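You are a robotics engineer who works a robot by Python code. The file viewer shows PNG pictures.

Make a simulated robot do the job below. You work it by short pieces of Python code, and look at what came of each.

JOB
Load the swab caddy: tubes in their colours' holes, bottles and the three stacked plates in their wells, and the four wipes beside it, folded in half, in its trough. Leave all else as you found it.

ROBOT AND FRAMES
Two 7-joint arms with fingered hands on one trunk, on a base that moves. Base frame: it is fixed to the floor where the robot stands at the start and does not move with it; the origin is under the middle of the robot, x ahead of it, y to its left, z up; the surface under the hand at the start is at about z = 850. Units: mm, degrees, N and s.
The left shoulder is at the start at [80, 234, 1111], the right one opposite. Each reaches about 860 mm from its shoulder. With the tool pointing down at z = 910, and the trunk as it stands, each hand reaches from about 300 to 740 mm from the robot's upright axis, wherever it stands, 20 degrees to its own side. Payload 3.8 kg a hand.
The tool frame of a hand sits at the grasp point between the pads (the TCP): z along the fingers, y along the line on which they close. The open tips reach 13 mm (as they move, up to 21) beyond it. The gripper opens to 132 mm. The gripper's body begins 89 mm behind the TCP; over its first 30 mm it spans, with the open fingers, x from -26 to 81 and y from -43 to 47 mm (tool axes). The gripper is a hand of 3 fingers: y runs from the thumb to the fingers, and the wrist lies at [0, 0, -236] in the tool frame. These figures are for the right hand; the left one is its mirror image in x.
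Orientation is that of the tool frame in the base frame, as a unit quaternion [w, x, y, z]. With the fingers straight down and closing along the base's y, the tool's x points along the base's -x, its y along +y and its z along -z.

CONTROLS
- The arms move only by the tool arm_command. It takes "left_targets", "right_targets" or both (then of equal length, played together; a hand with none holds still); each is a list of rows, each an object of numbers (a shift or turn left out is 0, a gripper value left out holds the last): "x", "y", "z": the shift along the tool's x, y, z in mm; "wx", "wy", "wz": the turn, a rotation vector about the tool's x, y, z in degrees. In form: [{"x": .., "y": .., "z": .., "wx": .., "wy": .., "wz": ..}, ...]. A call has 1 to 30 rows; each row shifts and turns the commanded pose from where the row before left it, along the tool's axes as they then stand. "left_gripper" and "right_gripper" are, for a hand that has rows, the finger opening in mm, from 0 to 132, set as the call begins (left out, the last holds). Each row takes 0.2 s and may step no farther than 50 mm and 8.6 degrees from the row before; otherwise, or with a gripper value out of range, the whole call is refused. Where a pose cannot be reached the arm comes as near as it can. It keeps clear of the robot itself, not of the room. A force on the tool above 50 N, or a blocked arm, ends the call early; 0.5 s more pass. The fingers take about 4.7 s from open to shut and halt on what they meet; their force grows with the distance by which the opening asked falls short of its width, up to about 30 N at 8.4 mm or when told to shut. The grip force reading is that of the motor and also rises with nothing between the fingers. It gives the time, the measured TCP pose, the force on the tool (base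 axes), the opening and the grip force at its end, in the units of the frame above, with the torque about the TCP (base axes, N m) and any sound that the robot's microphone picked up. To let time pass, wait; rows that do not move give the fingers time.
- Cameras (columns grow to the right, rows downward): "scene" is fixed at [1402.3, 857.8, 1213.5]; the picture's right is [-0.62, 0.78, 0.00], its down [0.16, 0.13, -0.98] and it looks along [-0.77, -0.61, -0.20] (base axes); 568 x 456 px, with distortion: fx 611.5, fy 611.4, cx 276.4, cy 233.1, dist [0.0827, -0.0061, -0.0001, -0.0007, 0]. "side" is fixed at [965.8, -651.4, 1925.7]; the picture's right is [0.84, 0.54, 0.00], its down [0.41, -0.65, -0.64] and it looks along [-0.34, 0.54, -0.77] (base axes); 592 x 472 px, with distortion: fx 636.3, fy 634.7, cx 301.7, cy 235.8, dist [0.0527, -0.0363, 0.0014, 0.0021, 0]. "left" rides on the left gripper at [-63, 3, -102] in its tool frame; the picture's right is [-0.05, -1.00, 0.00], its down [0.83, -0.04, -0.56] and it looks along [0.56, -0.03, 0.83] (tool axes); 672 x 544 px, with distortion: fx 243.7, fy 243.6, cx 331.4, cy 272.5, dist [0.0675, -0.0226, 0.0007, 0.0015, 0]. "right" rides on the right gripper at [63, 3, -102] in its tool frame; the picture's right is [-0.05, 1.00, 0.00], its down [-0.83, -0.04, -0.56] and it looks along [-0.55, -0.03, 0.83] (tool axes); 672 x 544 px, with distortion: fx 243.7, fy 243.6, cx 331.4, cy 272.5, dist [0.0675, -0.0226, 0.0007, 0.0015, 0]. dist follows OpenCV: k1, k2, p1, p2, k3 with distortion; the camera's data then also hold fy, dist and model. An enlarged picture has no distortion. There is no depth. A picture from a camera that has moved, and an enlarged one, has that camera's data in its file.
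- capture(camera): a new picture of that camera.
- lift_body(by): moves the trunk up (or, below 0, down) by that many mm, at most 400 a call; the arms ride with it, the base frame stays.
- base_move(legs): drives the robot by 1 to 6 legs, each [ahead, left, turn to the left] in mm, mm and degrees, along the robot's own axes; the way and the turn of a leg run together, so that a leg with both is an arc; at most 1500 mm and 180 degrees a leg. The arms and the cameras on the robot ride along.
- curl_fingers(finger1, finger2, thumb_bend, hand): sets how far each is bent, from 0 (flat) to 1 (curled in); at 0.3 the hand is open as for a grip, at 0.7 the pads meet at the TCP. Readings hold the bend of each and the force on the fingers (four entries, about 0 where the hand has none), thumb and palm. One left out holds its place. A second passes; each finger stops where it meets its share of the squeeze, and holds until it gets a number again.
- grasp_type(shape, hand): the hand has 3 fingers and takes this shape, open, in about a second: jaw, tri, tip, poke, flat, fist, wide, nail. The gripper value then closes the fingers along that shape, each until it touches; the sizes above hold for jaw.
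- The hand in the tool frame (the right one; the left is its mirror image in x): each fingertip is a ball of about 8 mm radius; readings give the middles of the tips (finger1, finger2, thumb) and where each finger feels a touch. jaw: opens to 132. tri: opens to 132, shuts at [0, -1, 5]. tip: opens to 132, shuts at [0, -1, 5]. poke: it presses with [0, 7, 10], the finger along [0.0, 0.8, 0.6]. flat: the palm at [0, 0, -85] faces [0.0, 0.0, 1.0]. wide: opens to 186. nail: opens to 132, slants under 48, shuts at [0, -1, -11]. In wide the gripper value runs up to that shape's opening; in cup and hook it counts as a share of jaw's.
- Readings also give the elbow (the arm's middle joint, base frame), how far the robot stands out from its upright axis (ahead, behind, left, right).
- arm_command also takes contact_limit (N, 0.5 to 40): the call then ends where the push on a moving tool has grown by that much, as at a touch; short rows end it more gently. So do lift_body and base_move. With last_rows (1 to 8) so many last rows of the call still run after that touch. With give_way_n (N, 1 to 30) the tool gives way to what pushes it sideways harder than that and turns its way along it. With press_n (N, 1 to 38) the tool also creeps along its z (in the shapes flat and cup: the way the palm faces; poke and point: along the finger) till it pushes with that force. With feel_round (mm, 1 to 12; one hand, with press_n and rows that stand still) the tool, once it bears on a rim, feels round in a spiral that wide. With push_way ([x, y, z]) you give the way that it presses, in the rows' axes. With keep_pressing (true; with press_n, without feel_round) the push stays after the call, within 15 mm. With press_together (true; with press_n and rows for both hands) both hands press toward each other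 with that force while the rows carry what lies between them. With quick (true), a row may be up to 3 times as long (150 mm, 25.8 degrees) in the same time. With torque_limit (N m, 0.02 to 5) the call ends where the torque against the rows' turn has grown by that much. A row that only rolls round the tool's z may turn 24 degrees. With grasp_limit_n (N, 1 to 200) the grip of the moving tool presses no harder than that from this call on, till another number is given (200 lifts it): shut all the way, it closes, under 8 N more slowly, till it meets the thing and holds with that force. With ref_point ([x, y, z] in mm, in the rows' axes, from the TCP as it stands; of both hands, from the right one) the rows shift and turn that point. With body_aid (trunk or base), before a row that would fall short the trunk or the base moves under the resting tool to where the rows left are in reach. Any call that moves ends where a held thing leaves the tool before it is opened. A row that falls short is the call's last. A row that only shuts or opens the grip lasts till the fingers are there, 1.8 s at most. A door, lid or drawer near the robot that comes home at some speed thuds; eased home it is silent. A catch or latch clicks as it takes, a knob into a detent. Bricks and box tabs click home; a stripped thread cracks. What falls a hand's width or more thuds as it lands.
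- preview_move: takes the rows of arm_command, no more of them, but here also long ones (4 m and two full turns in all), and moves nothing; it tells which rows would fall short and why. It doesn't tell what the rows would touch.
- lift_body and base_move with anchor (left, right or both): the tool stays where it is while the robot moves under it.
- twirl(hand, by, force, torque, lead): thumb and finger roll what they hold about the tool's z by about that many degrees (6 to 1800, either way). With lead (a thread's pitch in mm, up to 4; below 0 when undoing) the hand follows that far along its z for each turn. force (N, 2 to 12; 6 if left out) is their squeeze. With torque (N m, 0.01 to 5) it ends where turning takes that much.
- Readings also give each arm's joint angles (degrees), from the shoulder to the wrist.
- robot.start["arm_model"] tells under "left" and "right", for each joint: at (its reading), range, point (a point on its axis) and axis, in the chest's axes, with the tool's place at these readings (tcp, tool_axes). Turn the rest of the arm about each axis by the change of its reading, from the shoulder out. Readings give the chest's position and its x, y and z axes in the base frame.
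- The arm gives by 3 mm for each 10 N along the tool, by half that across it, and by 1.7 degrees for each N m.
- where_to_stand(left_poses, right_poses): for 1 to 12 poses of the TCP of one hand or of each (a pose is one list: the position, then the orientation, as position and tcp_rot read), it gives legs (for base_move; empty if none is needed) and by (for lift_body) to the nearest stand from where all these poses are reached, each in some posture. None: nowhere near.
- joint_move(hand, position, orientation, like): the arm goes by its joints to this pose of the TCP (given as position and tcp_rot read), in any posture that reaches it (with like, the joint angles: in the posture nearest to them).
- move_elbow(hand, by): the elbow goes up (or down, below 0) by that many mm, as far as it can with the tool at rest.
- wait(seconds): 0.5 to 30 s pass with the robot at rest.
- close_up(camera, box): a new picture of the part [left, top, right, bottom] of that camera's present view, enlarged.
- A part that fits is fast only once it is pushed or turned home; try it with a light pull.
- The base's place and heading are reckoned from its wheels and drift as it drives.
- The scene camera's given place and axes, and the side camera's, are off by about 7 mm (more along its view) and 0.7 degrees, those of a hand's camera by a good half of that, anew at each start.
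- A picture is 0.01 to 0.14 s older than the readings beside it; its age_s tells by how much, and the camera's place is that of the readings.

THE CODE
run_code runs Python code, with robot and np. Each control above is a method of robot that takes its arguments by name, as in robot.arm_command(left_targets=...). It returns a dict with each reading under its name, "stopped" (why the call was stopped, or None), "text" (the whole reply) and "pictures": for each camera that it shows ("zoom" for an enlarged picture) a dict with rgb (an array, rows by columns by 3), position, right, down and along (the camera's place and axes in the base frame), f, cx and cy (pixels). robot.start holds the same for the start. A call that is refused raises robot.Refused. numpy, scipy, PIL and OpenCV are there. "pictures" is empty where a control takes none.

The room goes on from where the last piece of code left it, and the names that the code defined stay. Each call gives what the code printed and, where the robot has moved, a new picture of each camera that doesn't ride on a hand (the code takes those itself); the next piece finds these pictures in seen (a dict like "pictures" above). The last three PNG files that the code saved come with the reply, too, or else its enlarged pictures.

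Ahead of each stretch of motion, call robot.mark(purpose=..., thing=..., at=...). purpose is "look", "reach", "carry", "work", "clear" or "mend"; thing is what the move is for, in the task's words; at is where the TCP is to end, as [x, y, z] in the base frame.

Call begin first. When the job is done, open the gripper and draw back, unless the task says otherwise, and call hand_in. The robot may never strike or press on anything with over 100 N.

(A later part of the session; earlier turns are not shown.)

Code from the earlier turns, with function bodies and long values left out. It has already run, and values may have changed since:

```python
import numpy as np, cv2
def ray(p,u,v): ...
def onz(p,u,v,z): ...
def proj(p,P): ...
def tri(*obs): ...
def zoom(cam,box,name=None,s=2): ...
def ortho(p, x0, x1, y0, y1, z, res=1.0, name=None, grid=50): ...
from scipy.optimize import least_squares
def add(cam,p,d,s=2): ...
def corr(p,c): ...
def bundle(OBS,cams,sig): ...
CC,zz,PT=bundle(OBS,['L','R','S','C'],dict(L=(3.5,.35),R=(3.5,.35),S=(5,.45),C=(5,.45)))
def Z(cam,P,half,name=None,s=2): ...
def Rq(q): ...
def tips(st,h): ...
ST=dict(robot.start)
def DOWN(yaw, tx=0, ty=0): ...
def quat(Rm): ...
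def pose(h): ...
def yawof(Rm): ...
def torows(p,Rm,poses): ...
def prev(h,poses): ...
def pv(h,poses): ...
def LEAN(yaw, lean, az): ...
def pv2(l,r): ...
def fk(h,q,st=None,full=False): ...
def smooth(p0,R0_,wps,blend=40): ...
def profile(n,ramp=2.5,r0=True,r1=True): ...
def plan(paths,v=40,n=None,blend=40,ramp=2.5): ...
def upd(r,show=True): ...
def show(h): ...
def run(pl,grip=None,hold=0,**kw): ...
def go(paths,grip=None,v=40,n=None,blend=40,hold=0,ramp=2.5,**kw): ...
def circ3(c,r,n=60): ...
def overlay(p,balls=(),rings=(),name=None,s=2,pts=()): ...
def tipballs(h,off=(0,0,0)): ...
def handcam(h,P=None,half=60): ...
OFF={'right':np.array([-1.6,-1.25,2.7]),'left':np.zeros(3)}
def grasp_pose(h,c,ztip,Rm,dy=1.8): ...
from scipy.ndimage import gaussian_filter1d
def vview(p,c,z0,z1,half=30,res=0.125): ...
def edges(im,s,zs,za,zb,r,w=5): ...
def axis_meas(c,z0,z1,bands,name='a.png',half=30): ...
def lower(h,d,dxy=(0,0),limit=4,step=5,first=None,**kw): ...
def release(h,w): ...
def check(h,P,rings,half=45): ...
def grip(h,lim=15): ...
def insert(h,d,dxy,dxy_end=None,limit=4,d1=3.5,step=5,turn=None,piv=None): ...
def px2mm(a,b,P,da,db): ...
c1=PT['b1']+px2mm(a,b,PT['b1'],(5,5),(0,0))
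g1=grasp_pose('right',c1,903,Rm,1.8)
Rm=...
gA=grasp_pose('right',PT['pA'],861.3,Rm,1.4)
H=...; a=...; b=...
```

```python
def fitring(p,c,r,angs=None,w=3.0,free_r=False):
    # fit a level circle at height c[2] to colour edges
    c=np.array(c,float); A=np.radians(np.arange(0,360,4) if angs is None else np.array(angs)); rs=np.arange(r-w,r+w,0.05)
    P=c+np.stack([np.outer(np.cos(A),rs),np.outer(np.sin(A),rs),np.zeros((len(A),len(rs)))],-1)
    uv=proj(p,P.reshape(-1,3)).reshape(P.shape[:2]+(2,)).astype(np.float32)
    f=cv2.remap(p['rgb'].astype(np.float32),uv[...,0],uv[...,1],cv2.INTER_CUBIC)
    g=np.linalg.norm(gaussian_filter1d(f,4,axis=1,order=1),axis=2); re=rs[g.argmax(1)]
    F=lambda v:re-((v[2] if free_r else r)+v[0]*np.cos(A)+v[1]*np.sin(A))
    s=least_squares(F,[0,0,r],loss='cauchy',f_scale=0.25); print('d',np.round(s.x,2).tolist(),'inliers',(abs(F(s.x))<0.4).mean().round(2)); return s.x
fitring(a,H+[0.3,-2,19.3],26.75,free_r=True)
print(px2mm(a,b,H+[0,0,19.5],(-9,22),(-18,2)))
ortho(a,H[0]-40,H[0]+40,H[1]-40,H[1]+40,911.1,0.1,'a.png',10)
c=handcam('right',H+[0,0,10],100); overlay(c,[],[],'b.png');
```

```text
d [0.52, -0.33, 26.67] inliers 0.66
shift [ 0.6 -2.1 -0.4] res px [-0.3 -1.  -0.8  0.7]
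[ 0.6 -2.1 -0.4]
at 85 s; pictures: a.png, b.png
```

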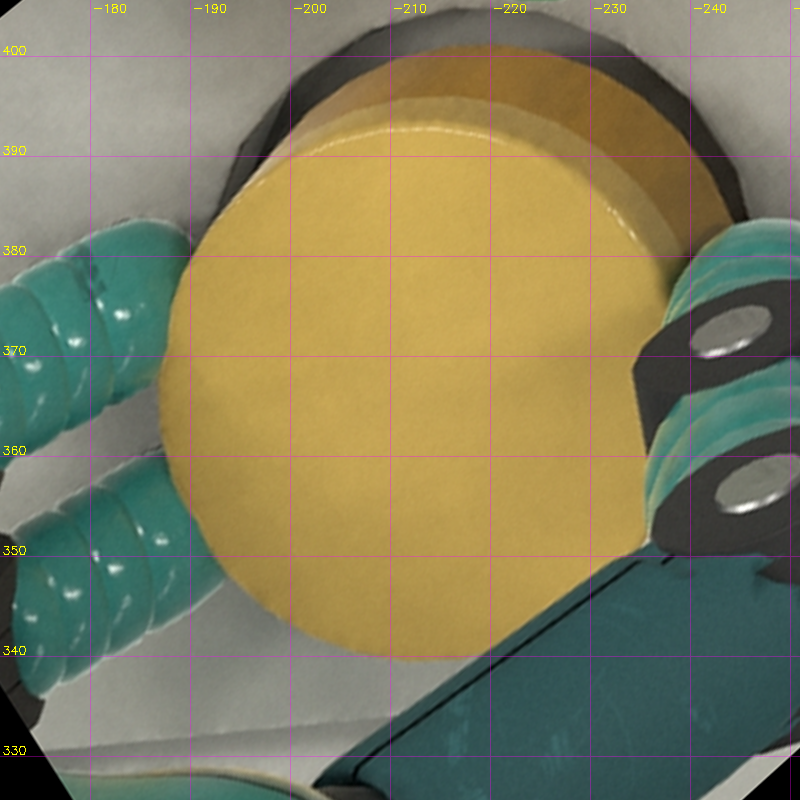

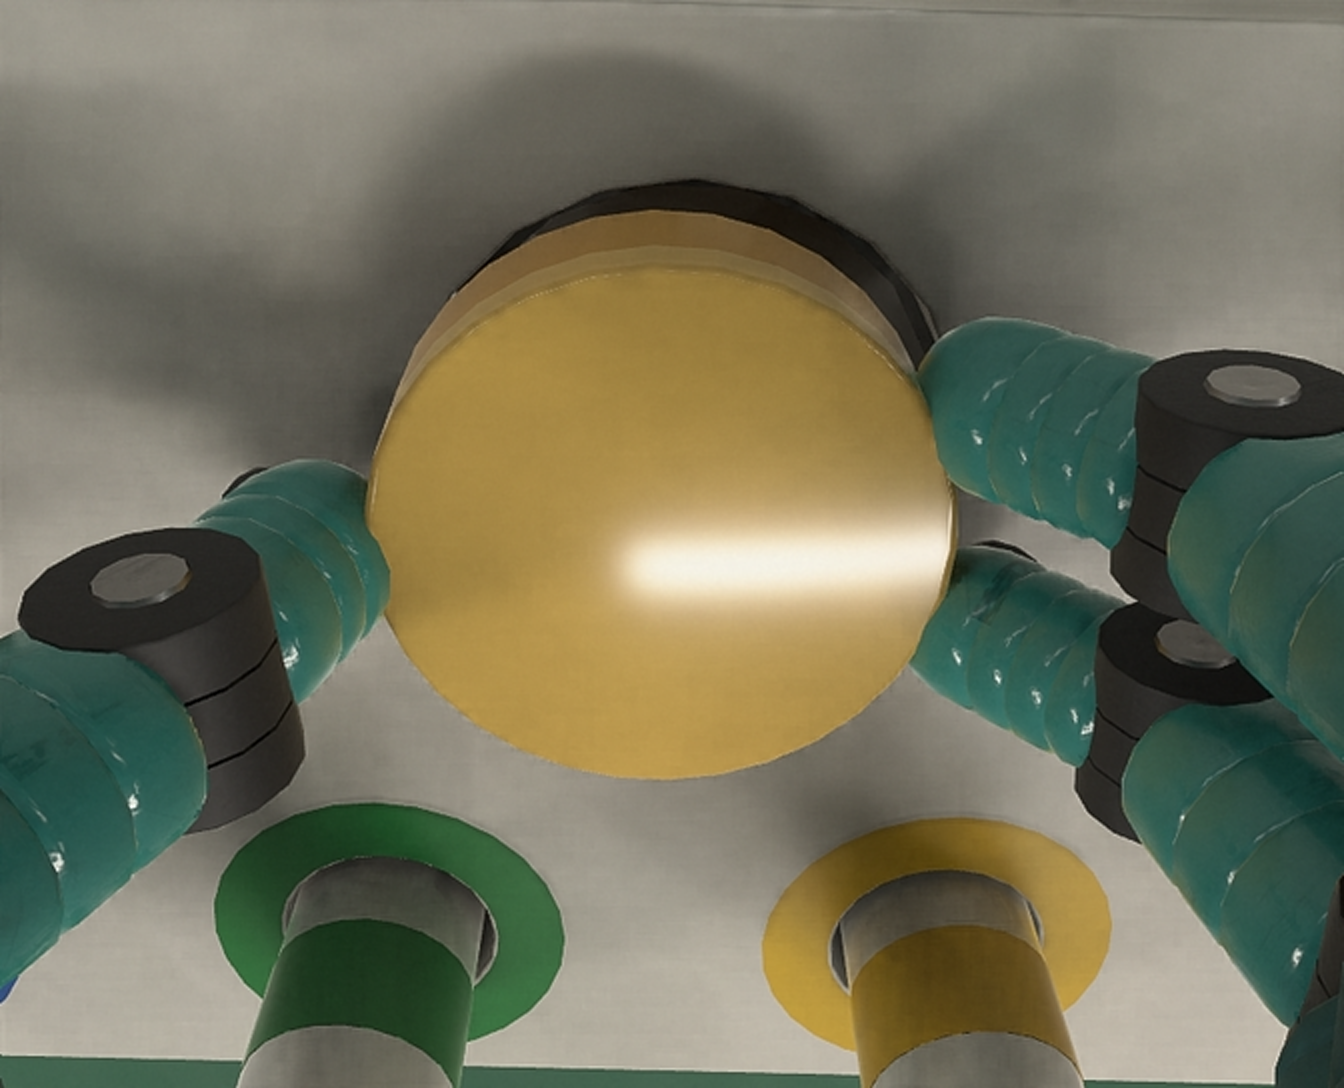

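```python
r=insert('right',12,(-0.6,2.5),limit=3,d1=2,step=2)
a=Z('side',H+[0,0,10],45); b=Z('scene',H+[0,0,10],45)
zt=911.1-(909.5-ST['right_position'][2]); print(zt)
fitring(a,[H[0],H[1],zt],26.7)
overlay(a,[],[(H,28),([H[0],H[1],zt],26.75)],'a.png'); overlay(b,[],[(H,28),([H[0],H[1],zt],26.75)],'b.png');
```

```text
t: 86.8 | stopped: stopped in row 5 (right hand): the force on the tool changed by as much as was asked; the commanded pose now lies on the row's line, as far along as the tool got t 86.8
right pos [ 367.3 -210.   904.6] yaw 10.2 zaxis [0.004, 0.0, -1.0] F [0.1, 0.4, 0.3] T [-0.04, 0.02, 0.0] w 47.1 gf 9.5 ff [5.0, 5.1, 0.0, 0.0, 9.2, 0.0] 
   tips [[12.4, 31.1, 4.8], [-11.7, 30.3, 5.5], [-0.7, -32.2, 4.7]] q [103.0, 82.9, -70.7, 135.5, -81.8, 84.7, 156.3]
906.2
d [1.08, 0.75, 26.7] inliers 0.68
at 87 s; pictures: scene, side, a.png, b.png
```

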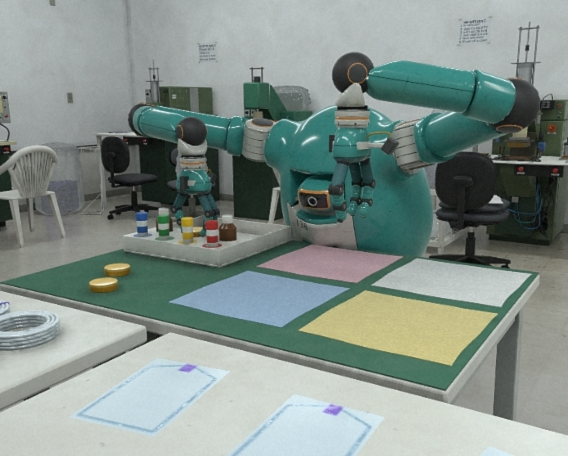

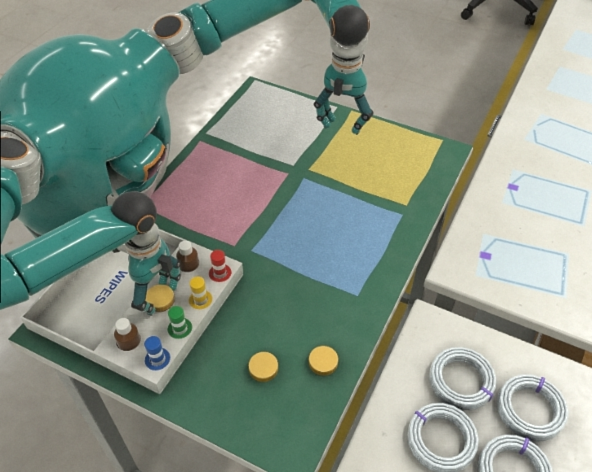

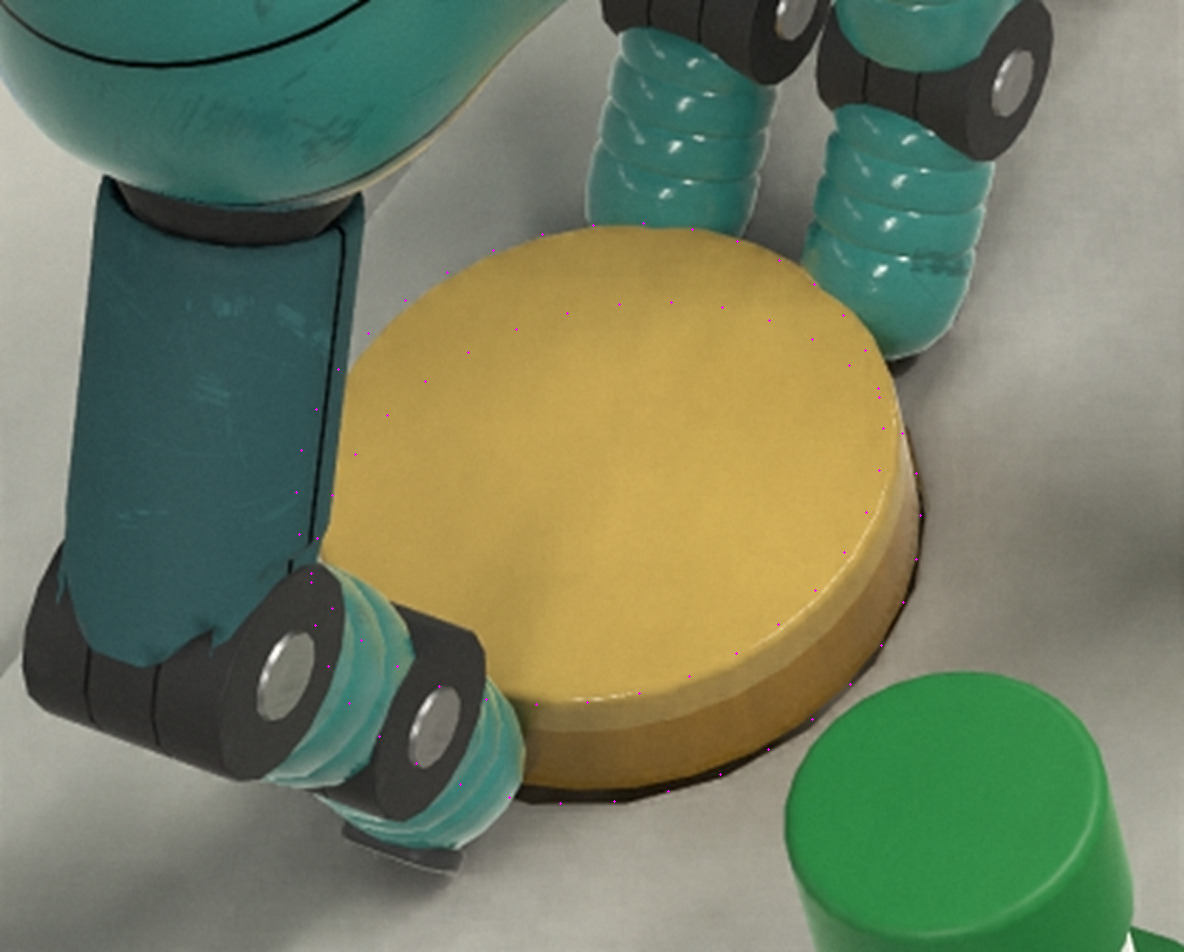

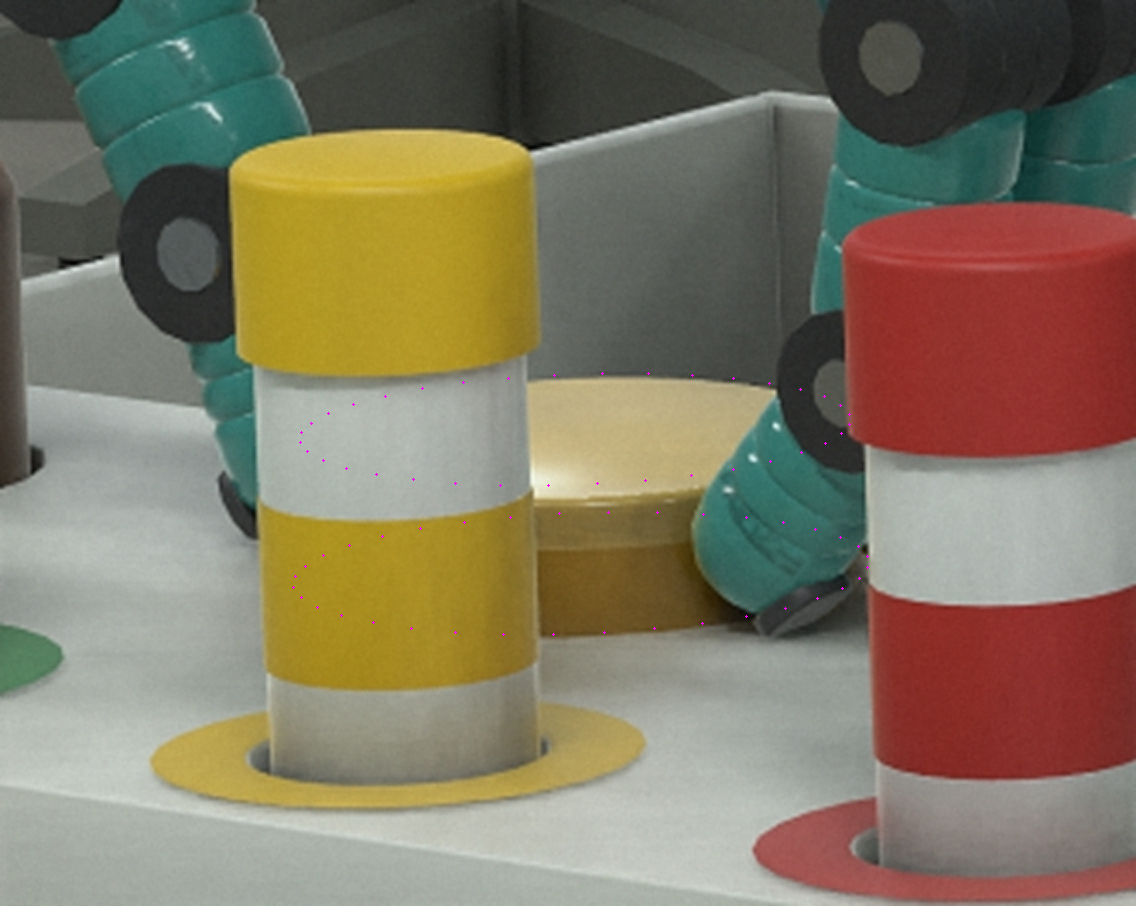

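```python
p,Rr=pose('right')
run({'right':[(p+[-0.6,-0.9,0.1],Rr)]})
robot.mark(purpose='clear',thing='first plate',at=[p[0],p[1],985]); release('right',66)
a=Z('side',H+[0,0,10],45); b=Z('scene',H+[0,0,10],45)
overlay(a,[],[(H,28),([H[0],H[1],898],26.75)],'a.png'); overlay(b,[],[(H,28),([H[0],H[1],898],26.75)],'b.png');
```

```text
t: 87.2 | stopped: None t 87.2
right pos [ 367.2 -211.3  904.6] yaw 10.2 zaxis [0.004, 0.0, -1.0] F [0.3, 0.1, 0.3] T [0.0, 0.03, 0.0] w 47.1 gf 9.2 ff [5.0, 4.6, 0.0, 0.1, 9.3, 0.0] 
   tips [[12.4, 31.1, 4.8], [-11.7, 30.3, 5.5], [-0.7, -32.2, 4.7]] q [102.9, 83.2, -70.6, 135.6, -81.7, 84.7, 156.1]
t: 88.6 | stopped: None t 88.6
at 89 s; pictures: scene, side, a.png, b.png
```

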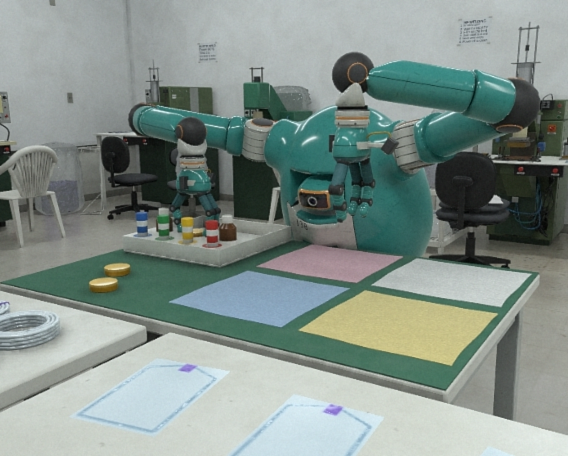

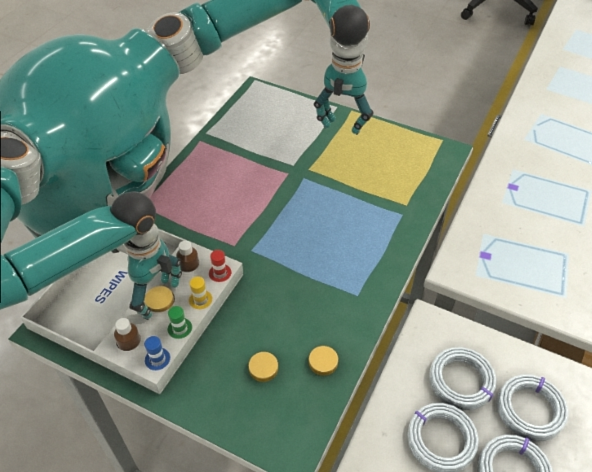

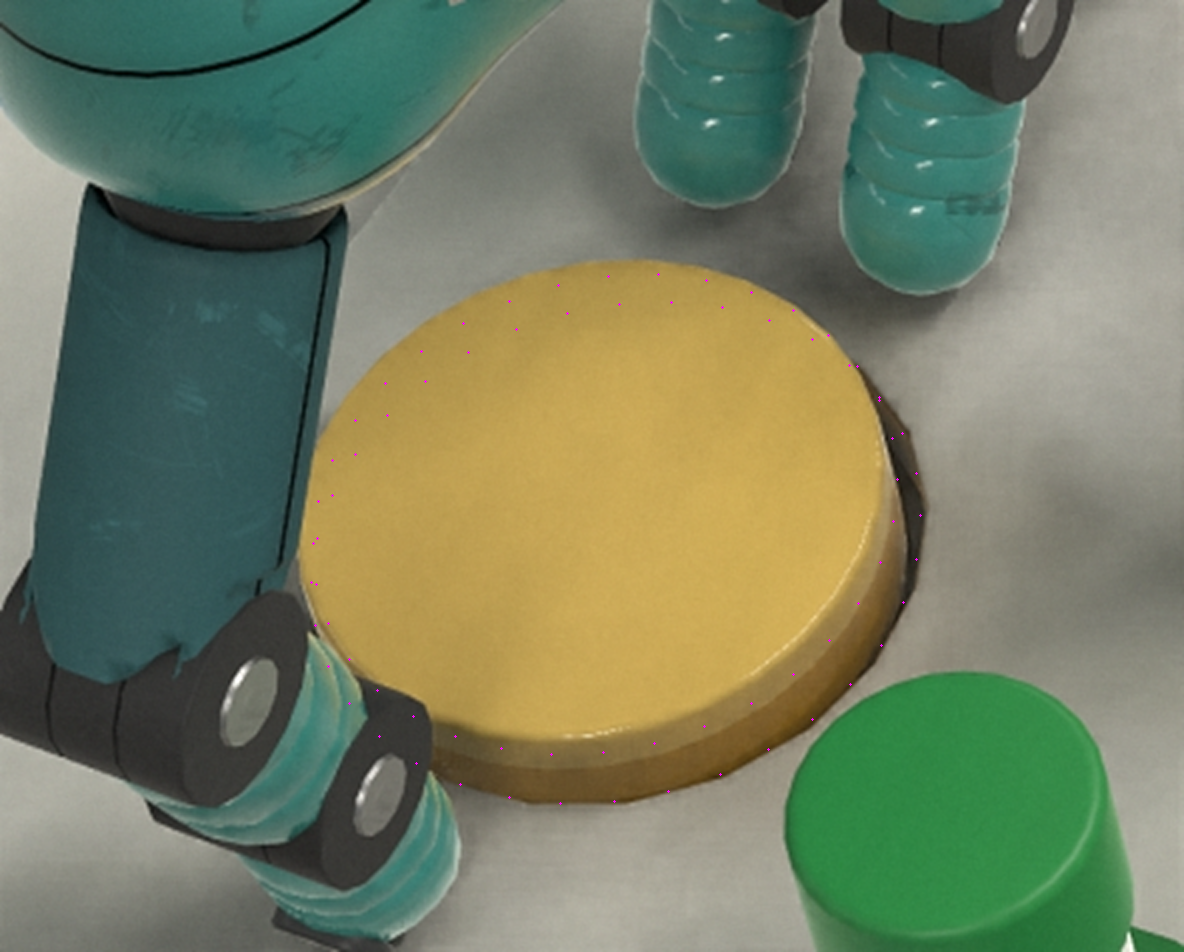

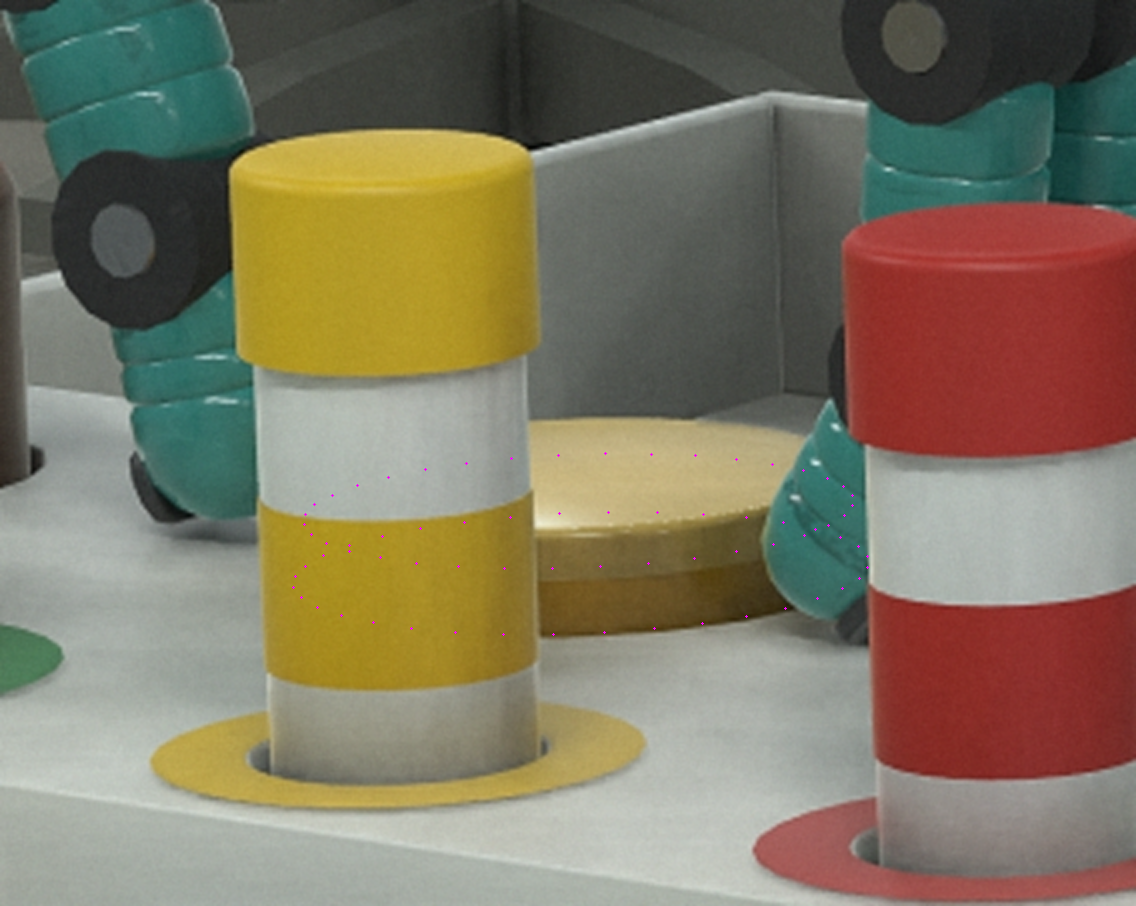

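```python
p,Rr=pose('right'); OFF['right']=np.array([-2.6,0.2,2.3]); gB=grasp_pose('right',PT['pB'],860.5,Rm,1.2)
robot.mark(purpose='reach',thing='second plate',at=gB.tolist())
go({'right':[(p+[0,0,80],Rr,25),(gB+[-20,0,120],Rm,70),(gB+[0,0,22],Rm)]},{'right':76},v=42)
a,b=check('right',PT['pB']+[0,0,10],[(PT['pB'],26.75)],58)
c=Z('side',H+[0,0,10],45); print(fitring(c,[H[0],H[1],901.7],26.7,free_r=True)); overlay(c,[],[(H,28),([H[0],H[1],901.7],26.75)],'c.png');
```

```text
t: 91.2 | stopped: None t 91.2
right pos [ 607.3 -209.1  884.4] yaw 9.9 zaxis [-0.002, -0.0, -1.0] F [0.0, 0.0, 0.2] T [0.01, 0.0, 0.0] w 75.2 gf 0.0 ff [0.0, 0.0, 0.0, 0.0, 0.1, 0.1] 
   tips [[12.9, 46.0, 4.8], [-12.2, 45.1, 5.0], [-0.5, -47.3, 4.0]] q [105.0, 56.2, -73.5, 74.7, -86.9, 89.2, 122.0]
[[655.0, 122.0], [841.0, 199.0], [425.0, 808.0]] px/mm 8.4
[[919.0, 412.0], [775.0, 461.0], [275.0, 348.0]] px/mm 8.0
d [0.2, 0.98, 26.49] inliers 0.2
[ 0.2  1.  26.5]
at 91 s; pictures: scene, side, a.png, b.png, c.png
```

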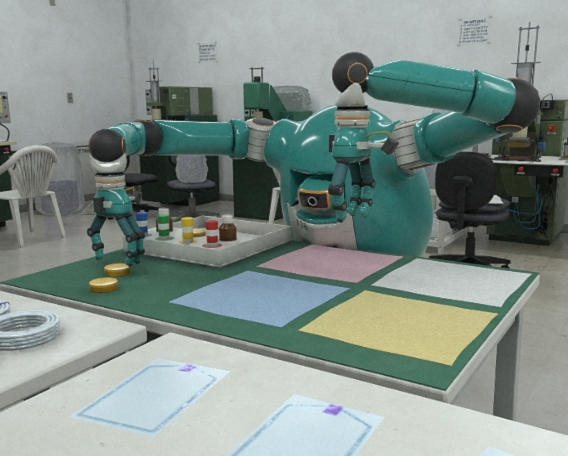

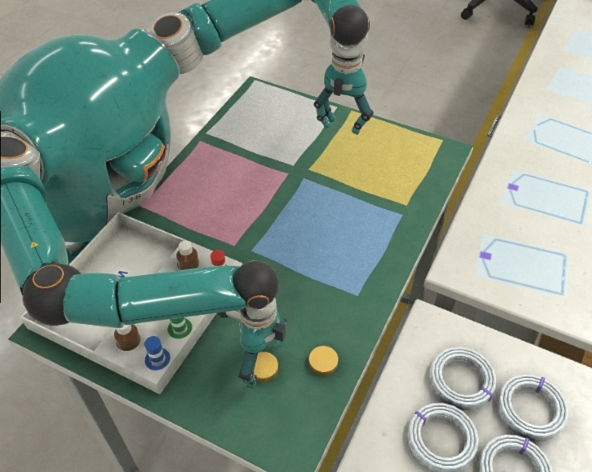

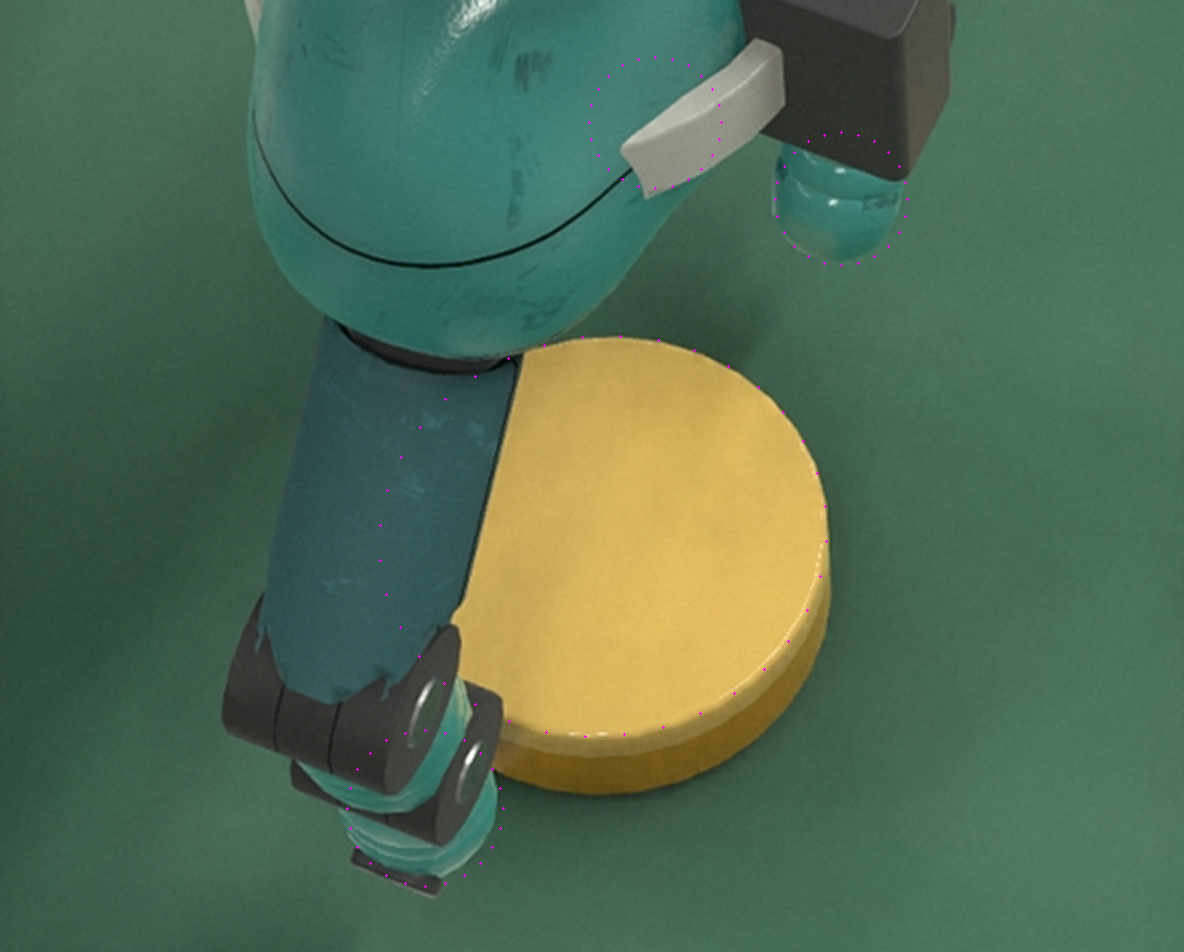

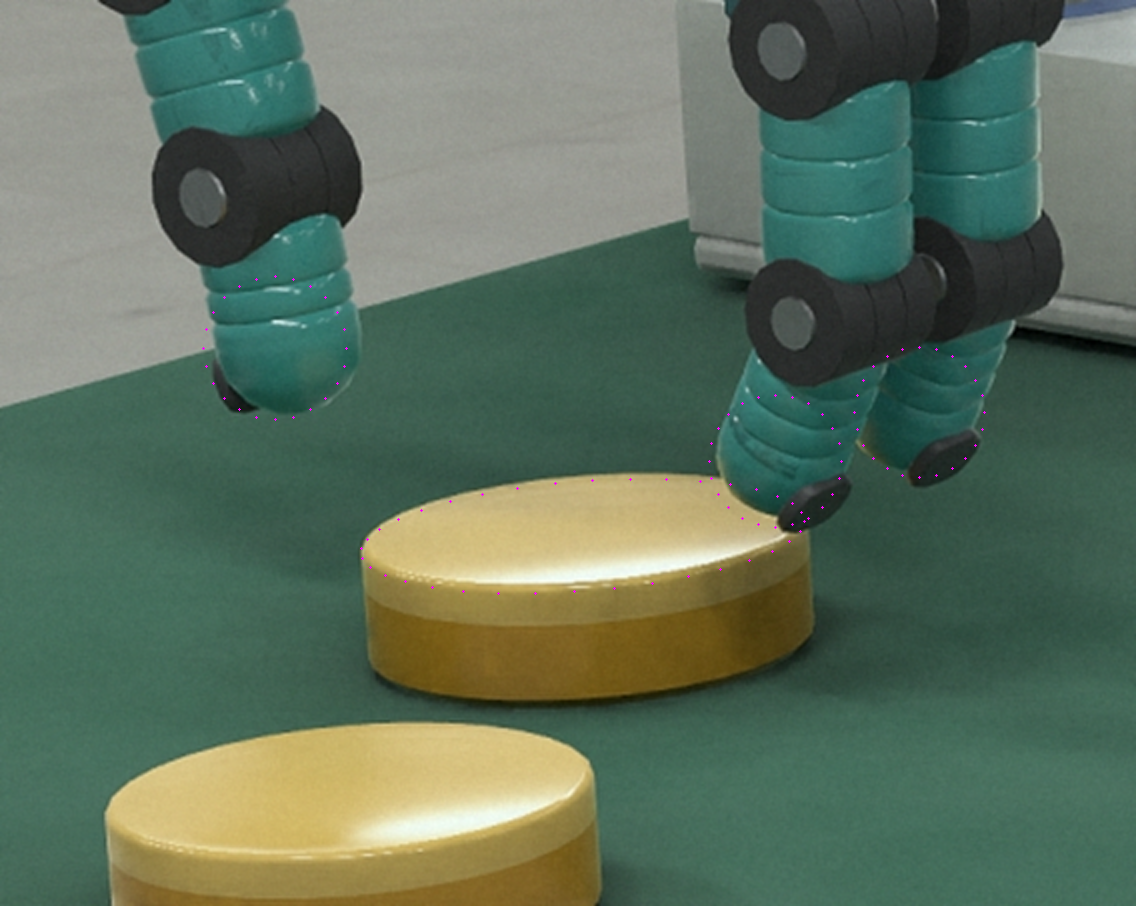

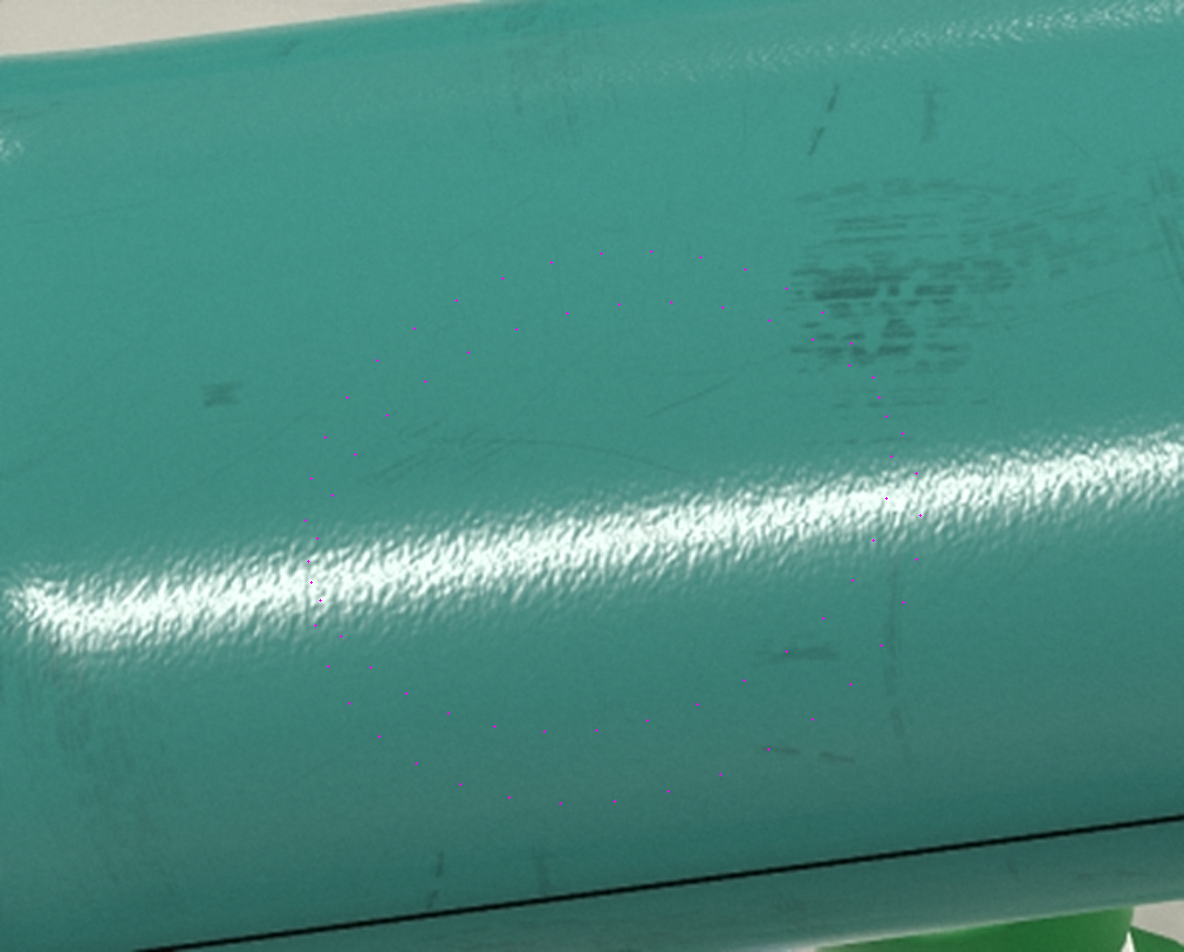

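```python
OFF['right']=OFF['right']+px2mm(a,b,pose('right')[0],(-5,-4),(10,-8))
gB=grasp_pose('right',PT['pB'],861.5,Rm,1.0)
go({'right':[(gB,Rm)]},v=10); grip('right',10)
if 42<ST['right_gripper_width']<56:
    zg=ST['right_position'][2]; t=np.array([366.9,-211.6,zg+52.3+7])
    robot.mark(purpose='carry',thing='second plate',at=[t[0],t[1],zg+52])
    go({'right':[(gB+[-10,0,118],Rm,70),(t+[0,0,60],Rm,24),(t,Rm)]},v=40)
    a=Z('side',H+[0,0,20],45); b=Z('scene',H+[0,0,20],45); zt=864.5+ST['right_position'][2]-zg+0.3; print(zt)
    fitring(a,[365.5,-212,zt],26.7)
    rg=[([365.5,-212,901.7],26.75),([365.5,-212,zt],26.75)]
    overlay(a,[],rg,'a.png'); overlay(b,[],rg,'b.png')
```

```text
shift [-1.   0.1  0.6] res px [-1.5 -3.2 -3.1  2. ]
t: 92.5 | stopped: None t 92.5
right pos [ 607.5 -208.9  863. ] yaw 9.9 zaxis [0.0, 0.0, -1.0] F [0.0, 0.1, -0.1] T [-0.02, 0.0, 0.0] w 75.2 gf 0.0 ff [0.0, 0.0, 0.0, 0.0, 0.1, 0.0] 
   tips [[12.9, 46.0, 4.8], [-12.2, 45.1, 5.0], [-0.5, -47.3, 4.0]] q [103.2, 55.6, -74.0, 74.5, -88.0, 87.1, 122.0]
t: 94.3 | stopped: None t 94.3
right pos [ 607.1 -209.1  863.3] yaw 9.9 zaxis [-0.0, 0.002, -1.0] F [-0.2, 0.0, -0.3] T [0.0, -0.02, 0.0] w 47.6 gf 10.1 ff [4.7, 4.5, 0.0, 0.0, 8.8, 0.0] 
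   tips [[12.2, 32.1, 5.0], [-12.4, 32.3, 4.9], [0.1, -31.4, 3.9]] q [103.2, 55.7, -74.0, 74.7, -88.0, 87.1, 122.0]
t: 97.2 | stopped: None t 97.2
right pos [ 366.1 -211.7  922.4] yaw 10.2 zaxis [-0.001, -0.006, -1.0] F [0.2, 0.2, -0.1] T [-0.04, 0.05, -0.01] w 47.4 gf 10.4 ff [4.6, 4.4, 0.0, 0.0, 8.8, 0.0] 
   tips [[12.2, 32.1, 5.0], [-12.4, 32.3, 4.9], [0.1, -31.4, 3.9]] q [104.8, 83.5, -68.8, 135.1, -78.6, 87.0, 155.9]
923.9000000000001
d [0.1, -0.21, 26.7] inliers 0.36
at 97 s; pictures: scene, side, a.png, b.png
```

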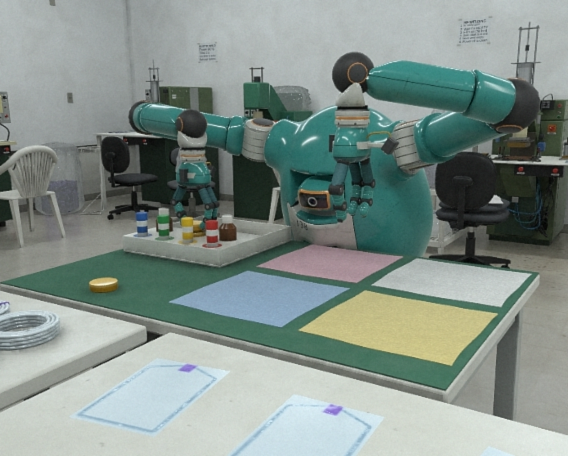

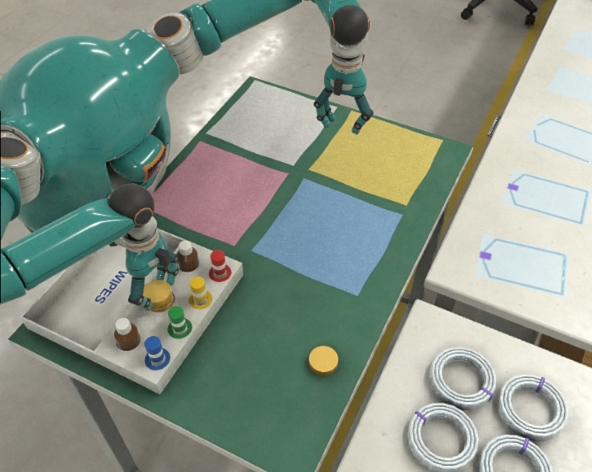

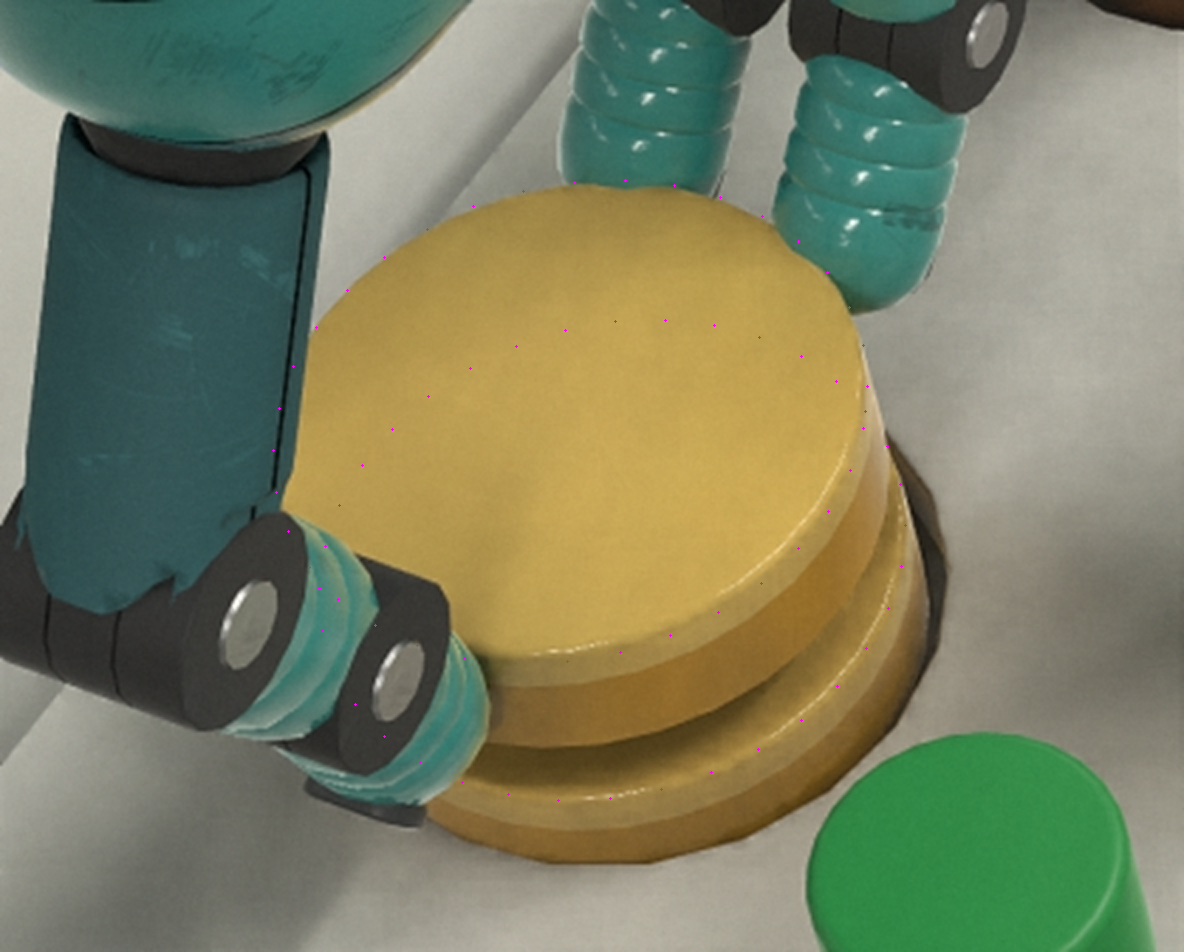

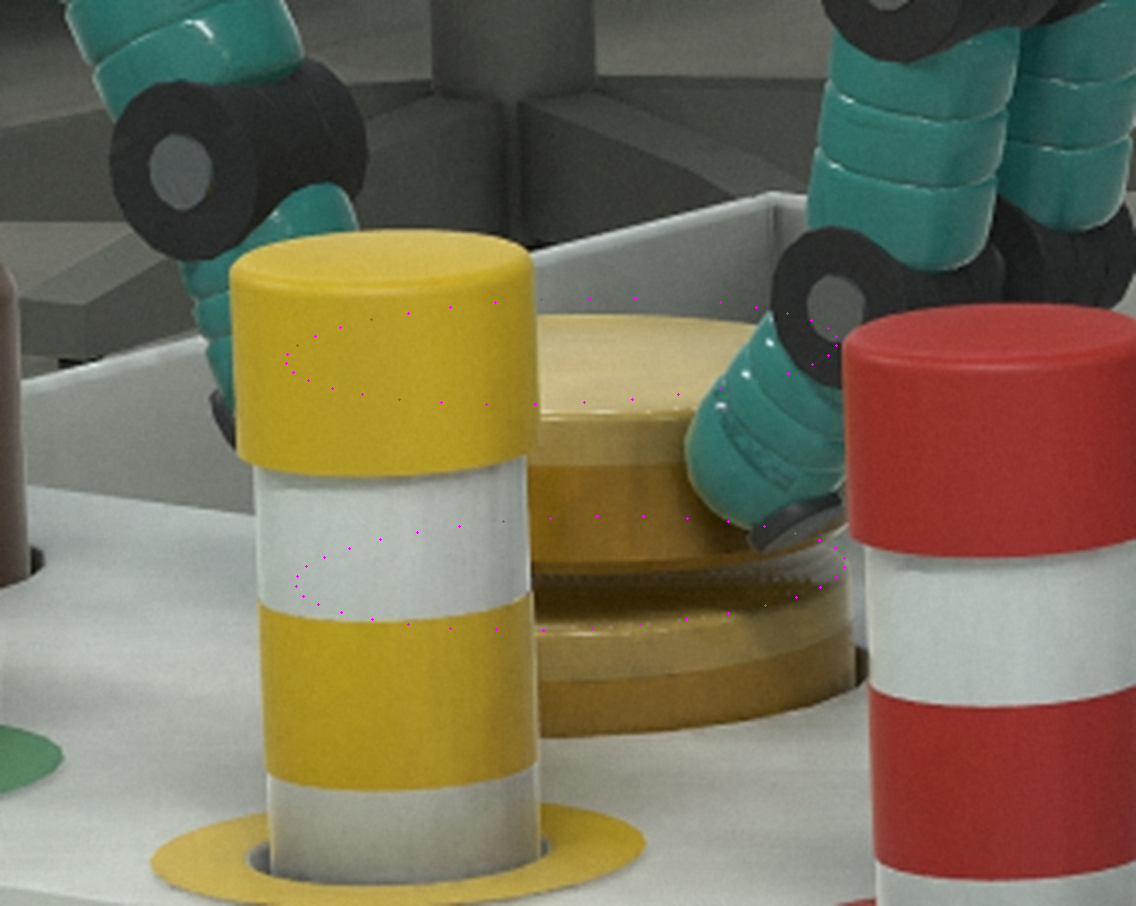

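```python
r=insert('right',10,(0.8,-0.1),limit=3,d1=2,step=2)
if abs(ST['right_position'][2]-916.5)<2:
    p,Rr=pose('right'); robot.mark(purpose='clear',thing='second plate',at=[p[0],p[1],990]); release('right',68)
    OFF['right']=np.array([-3.7,0.2,2.3]); gC=grasp_pose('right',PT['pC'],861.5,Rm,1.2)
    robot.mark(purpose='reach',thing='third plate',at=gC.tolist())
    W=[(p+[0,0,70],Rr,25),([560,-168,985],Rm,70),(gC+[-8,-2,55],Rm,30),(gC+[0,0,22],Rm)]
    print(pv('right',plan({'right':W},v=42)['right']))
    go({'right':W},{'right':76},v=42)
    a,b=check('right',PT['pC']+[0,0,10],[(PT['pC'],26.75)],58)
```

```text
t: 98.7 | stopped: stopped in row 5 (right hand): the force on the tool changed by as much as was asked; the commanded pose now lies on the row's line, as far along as the tool got t 98.7
right pos [ 368.  -211.6  917.1] yaw 10.2 zaxis [-0.001, -0.006, -1.0] F [0.0, -0.1, 1.3] T [0.04, 0.0, 0.0] w 47.4 gf 9.7 ff [4.9, 5.1, 0.0, 0.0, 9.7, 0.0] 
   tips [[12.2, 32.1, 5.0], [-11.3, 30.0, 4.8], [0.1, -31.4, 3.9]] q [104.0, 83.2, -69.0, 134.9, -79.5, 86.6, 155.8]
t: 100.0 | stopped: None t 100.0
every row is in reach
t: 103.0 | stopped: None t 103.0
right pos [ 694.5 -139.2  887.5] yaw 10.2 zaxis [0.002, 0.002, -1.0] F [0.0, -0.2, 0.0] T [0.03, -0.01, 0.0] w 75.9 gf 0.0 ff [0.1, 0.0, 0.0, 0.1, 0.1, 0.1] 
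   tips [[11.4, 46.6, 5.4], [-11.9, 46.3, 4.9], [-0.1, -47.3, 4.7]] q [114.2, 23.1, -75.6, 15.6, -88.3, 90.8, 96.7]
[[641.0, 111.0], [820.0, 173.0], [448.0, 788.0]] px/mm 8.3
[[916.0, 405.0], [781.0, 448.0], [273.0, 332.0]] px/mm 8.2
at 103 s; pictures: scene, side, a.png, b.png
```

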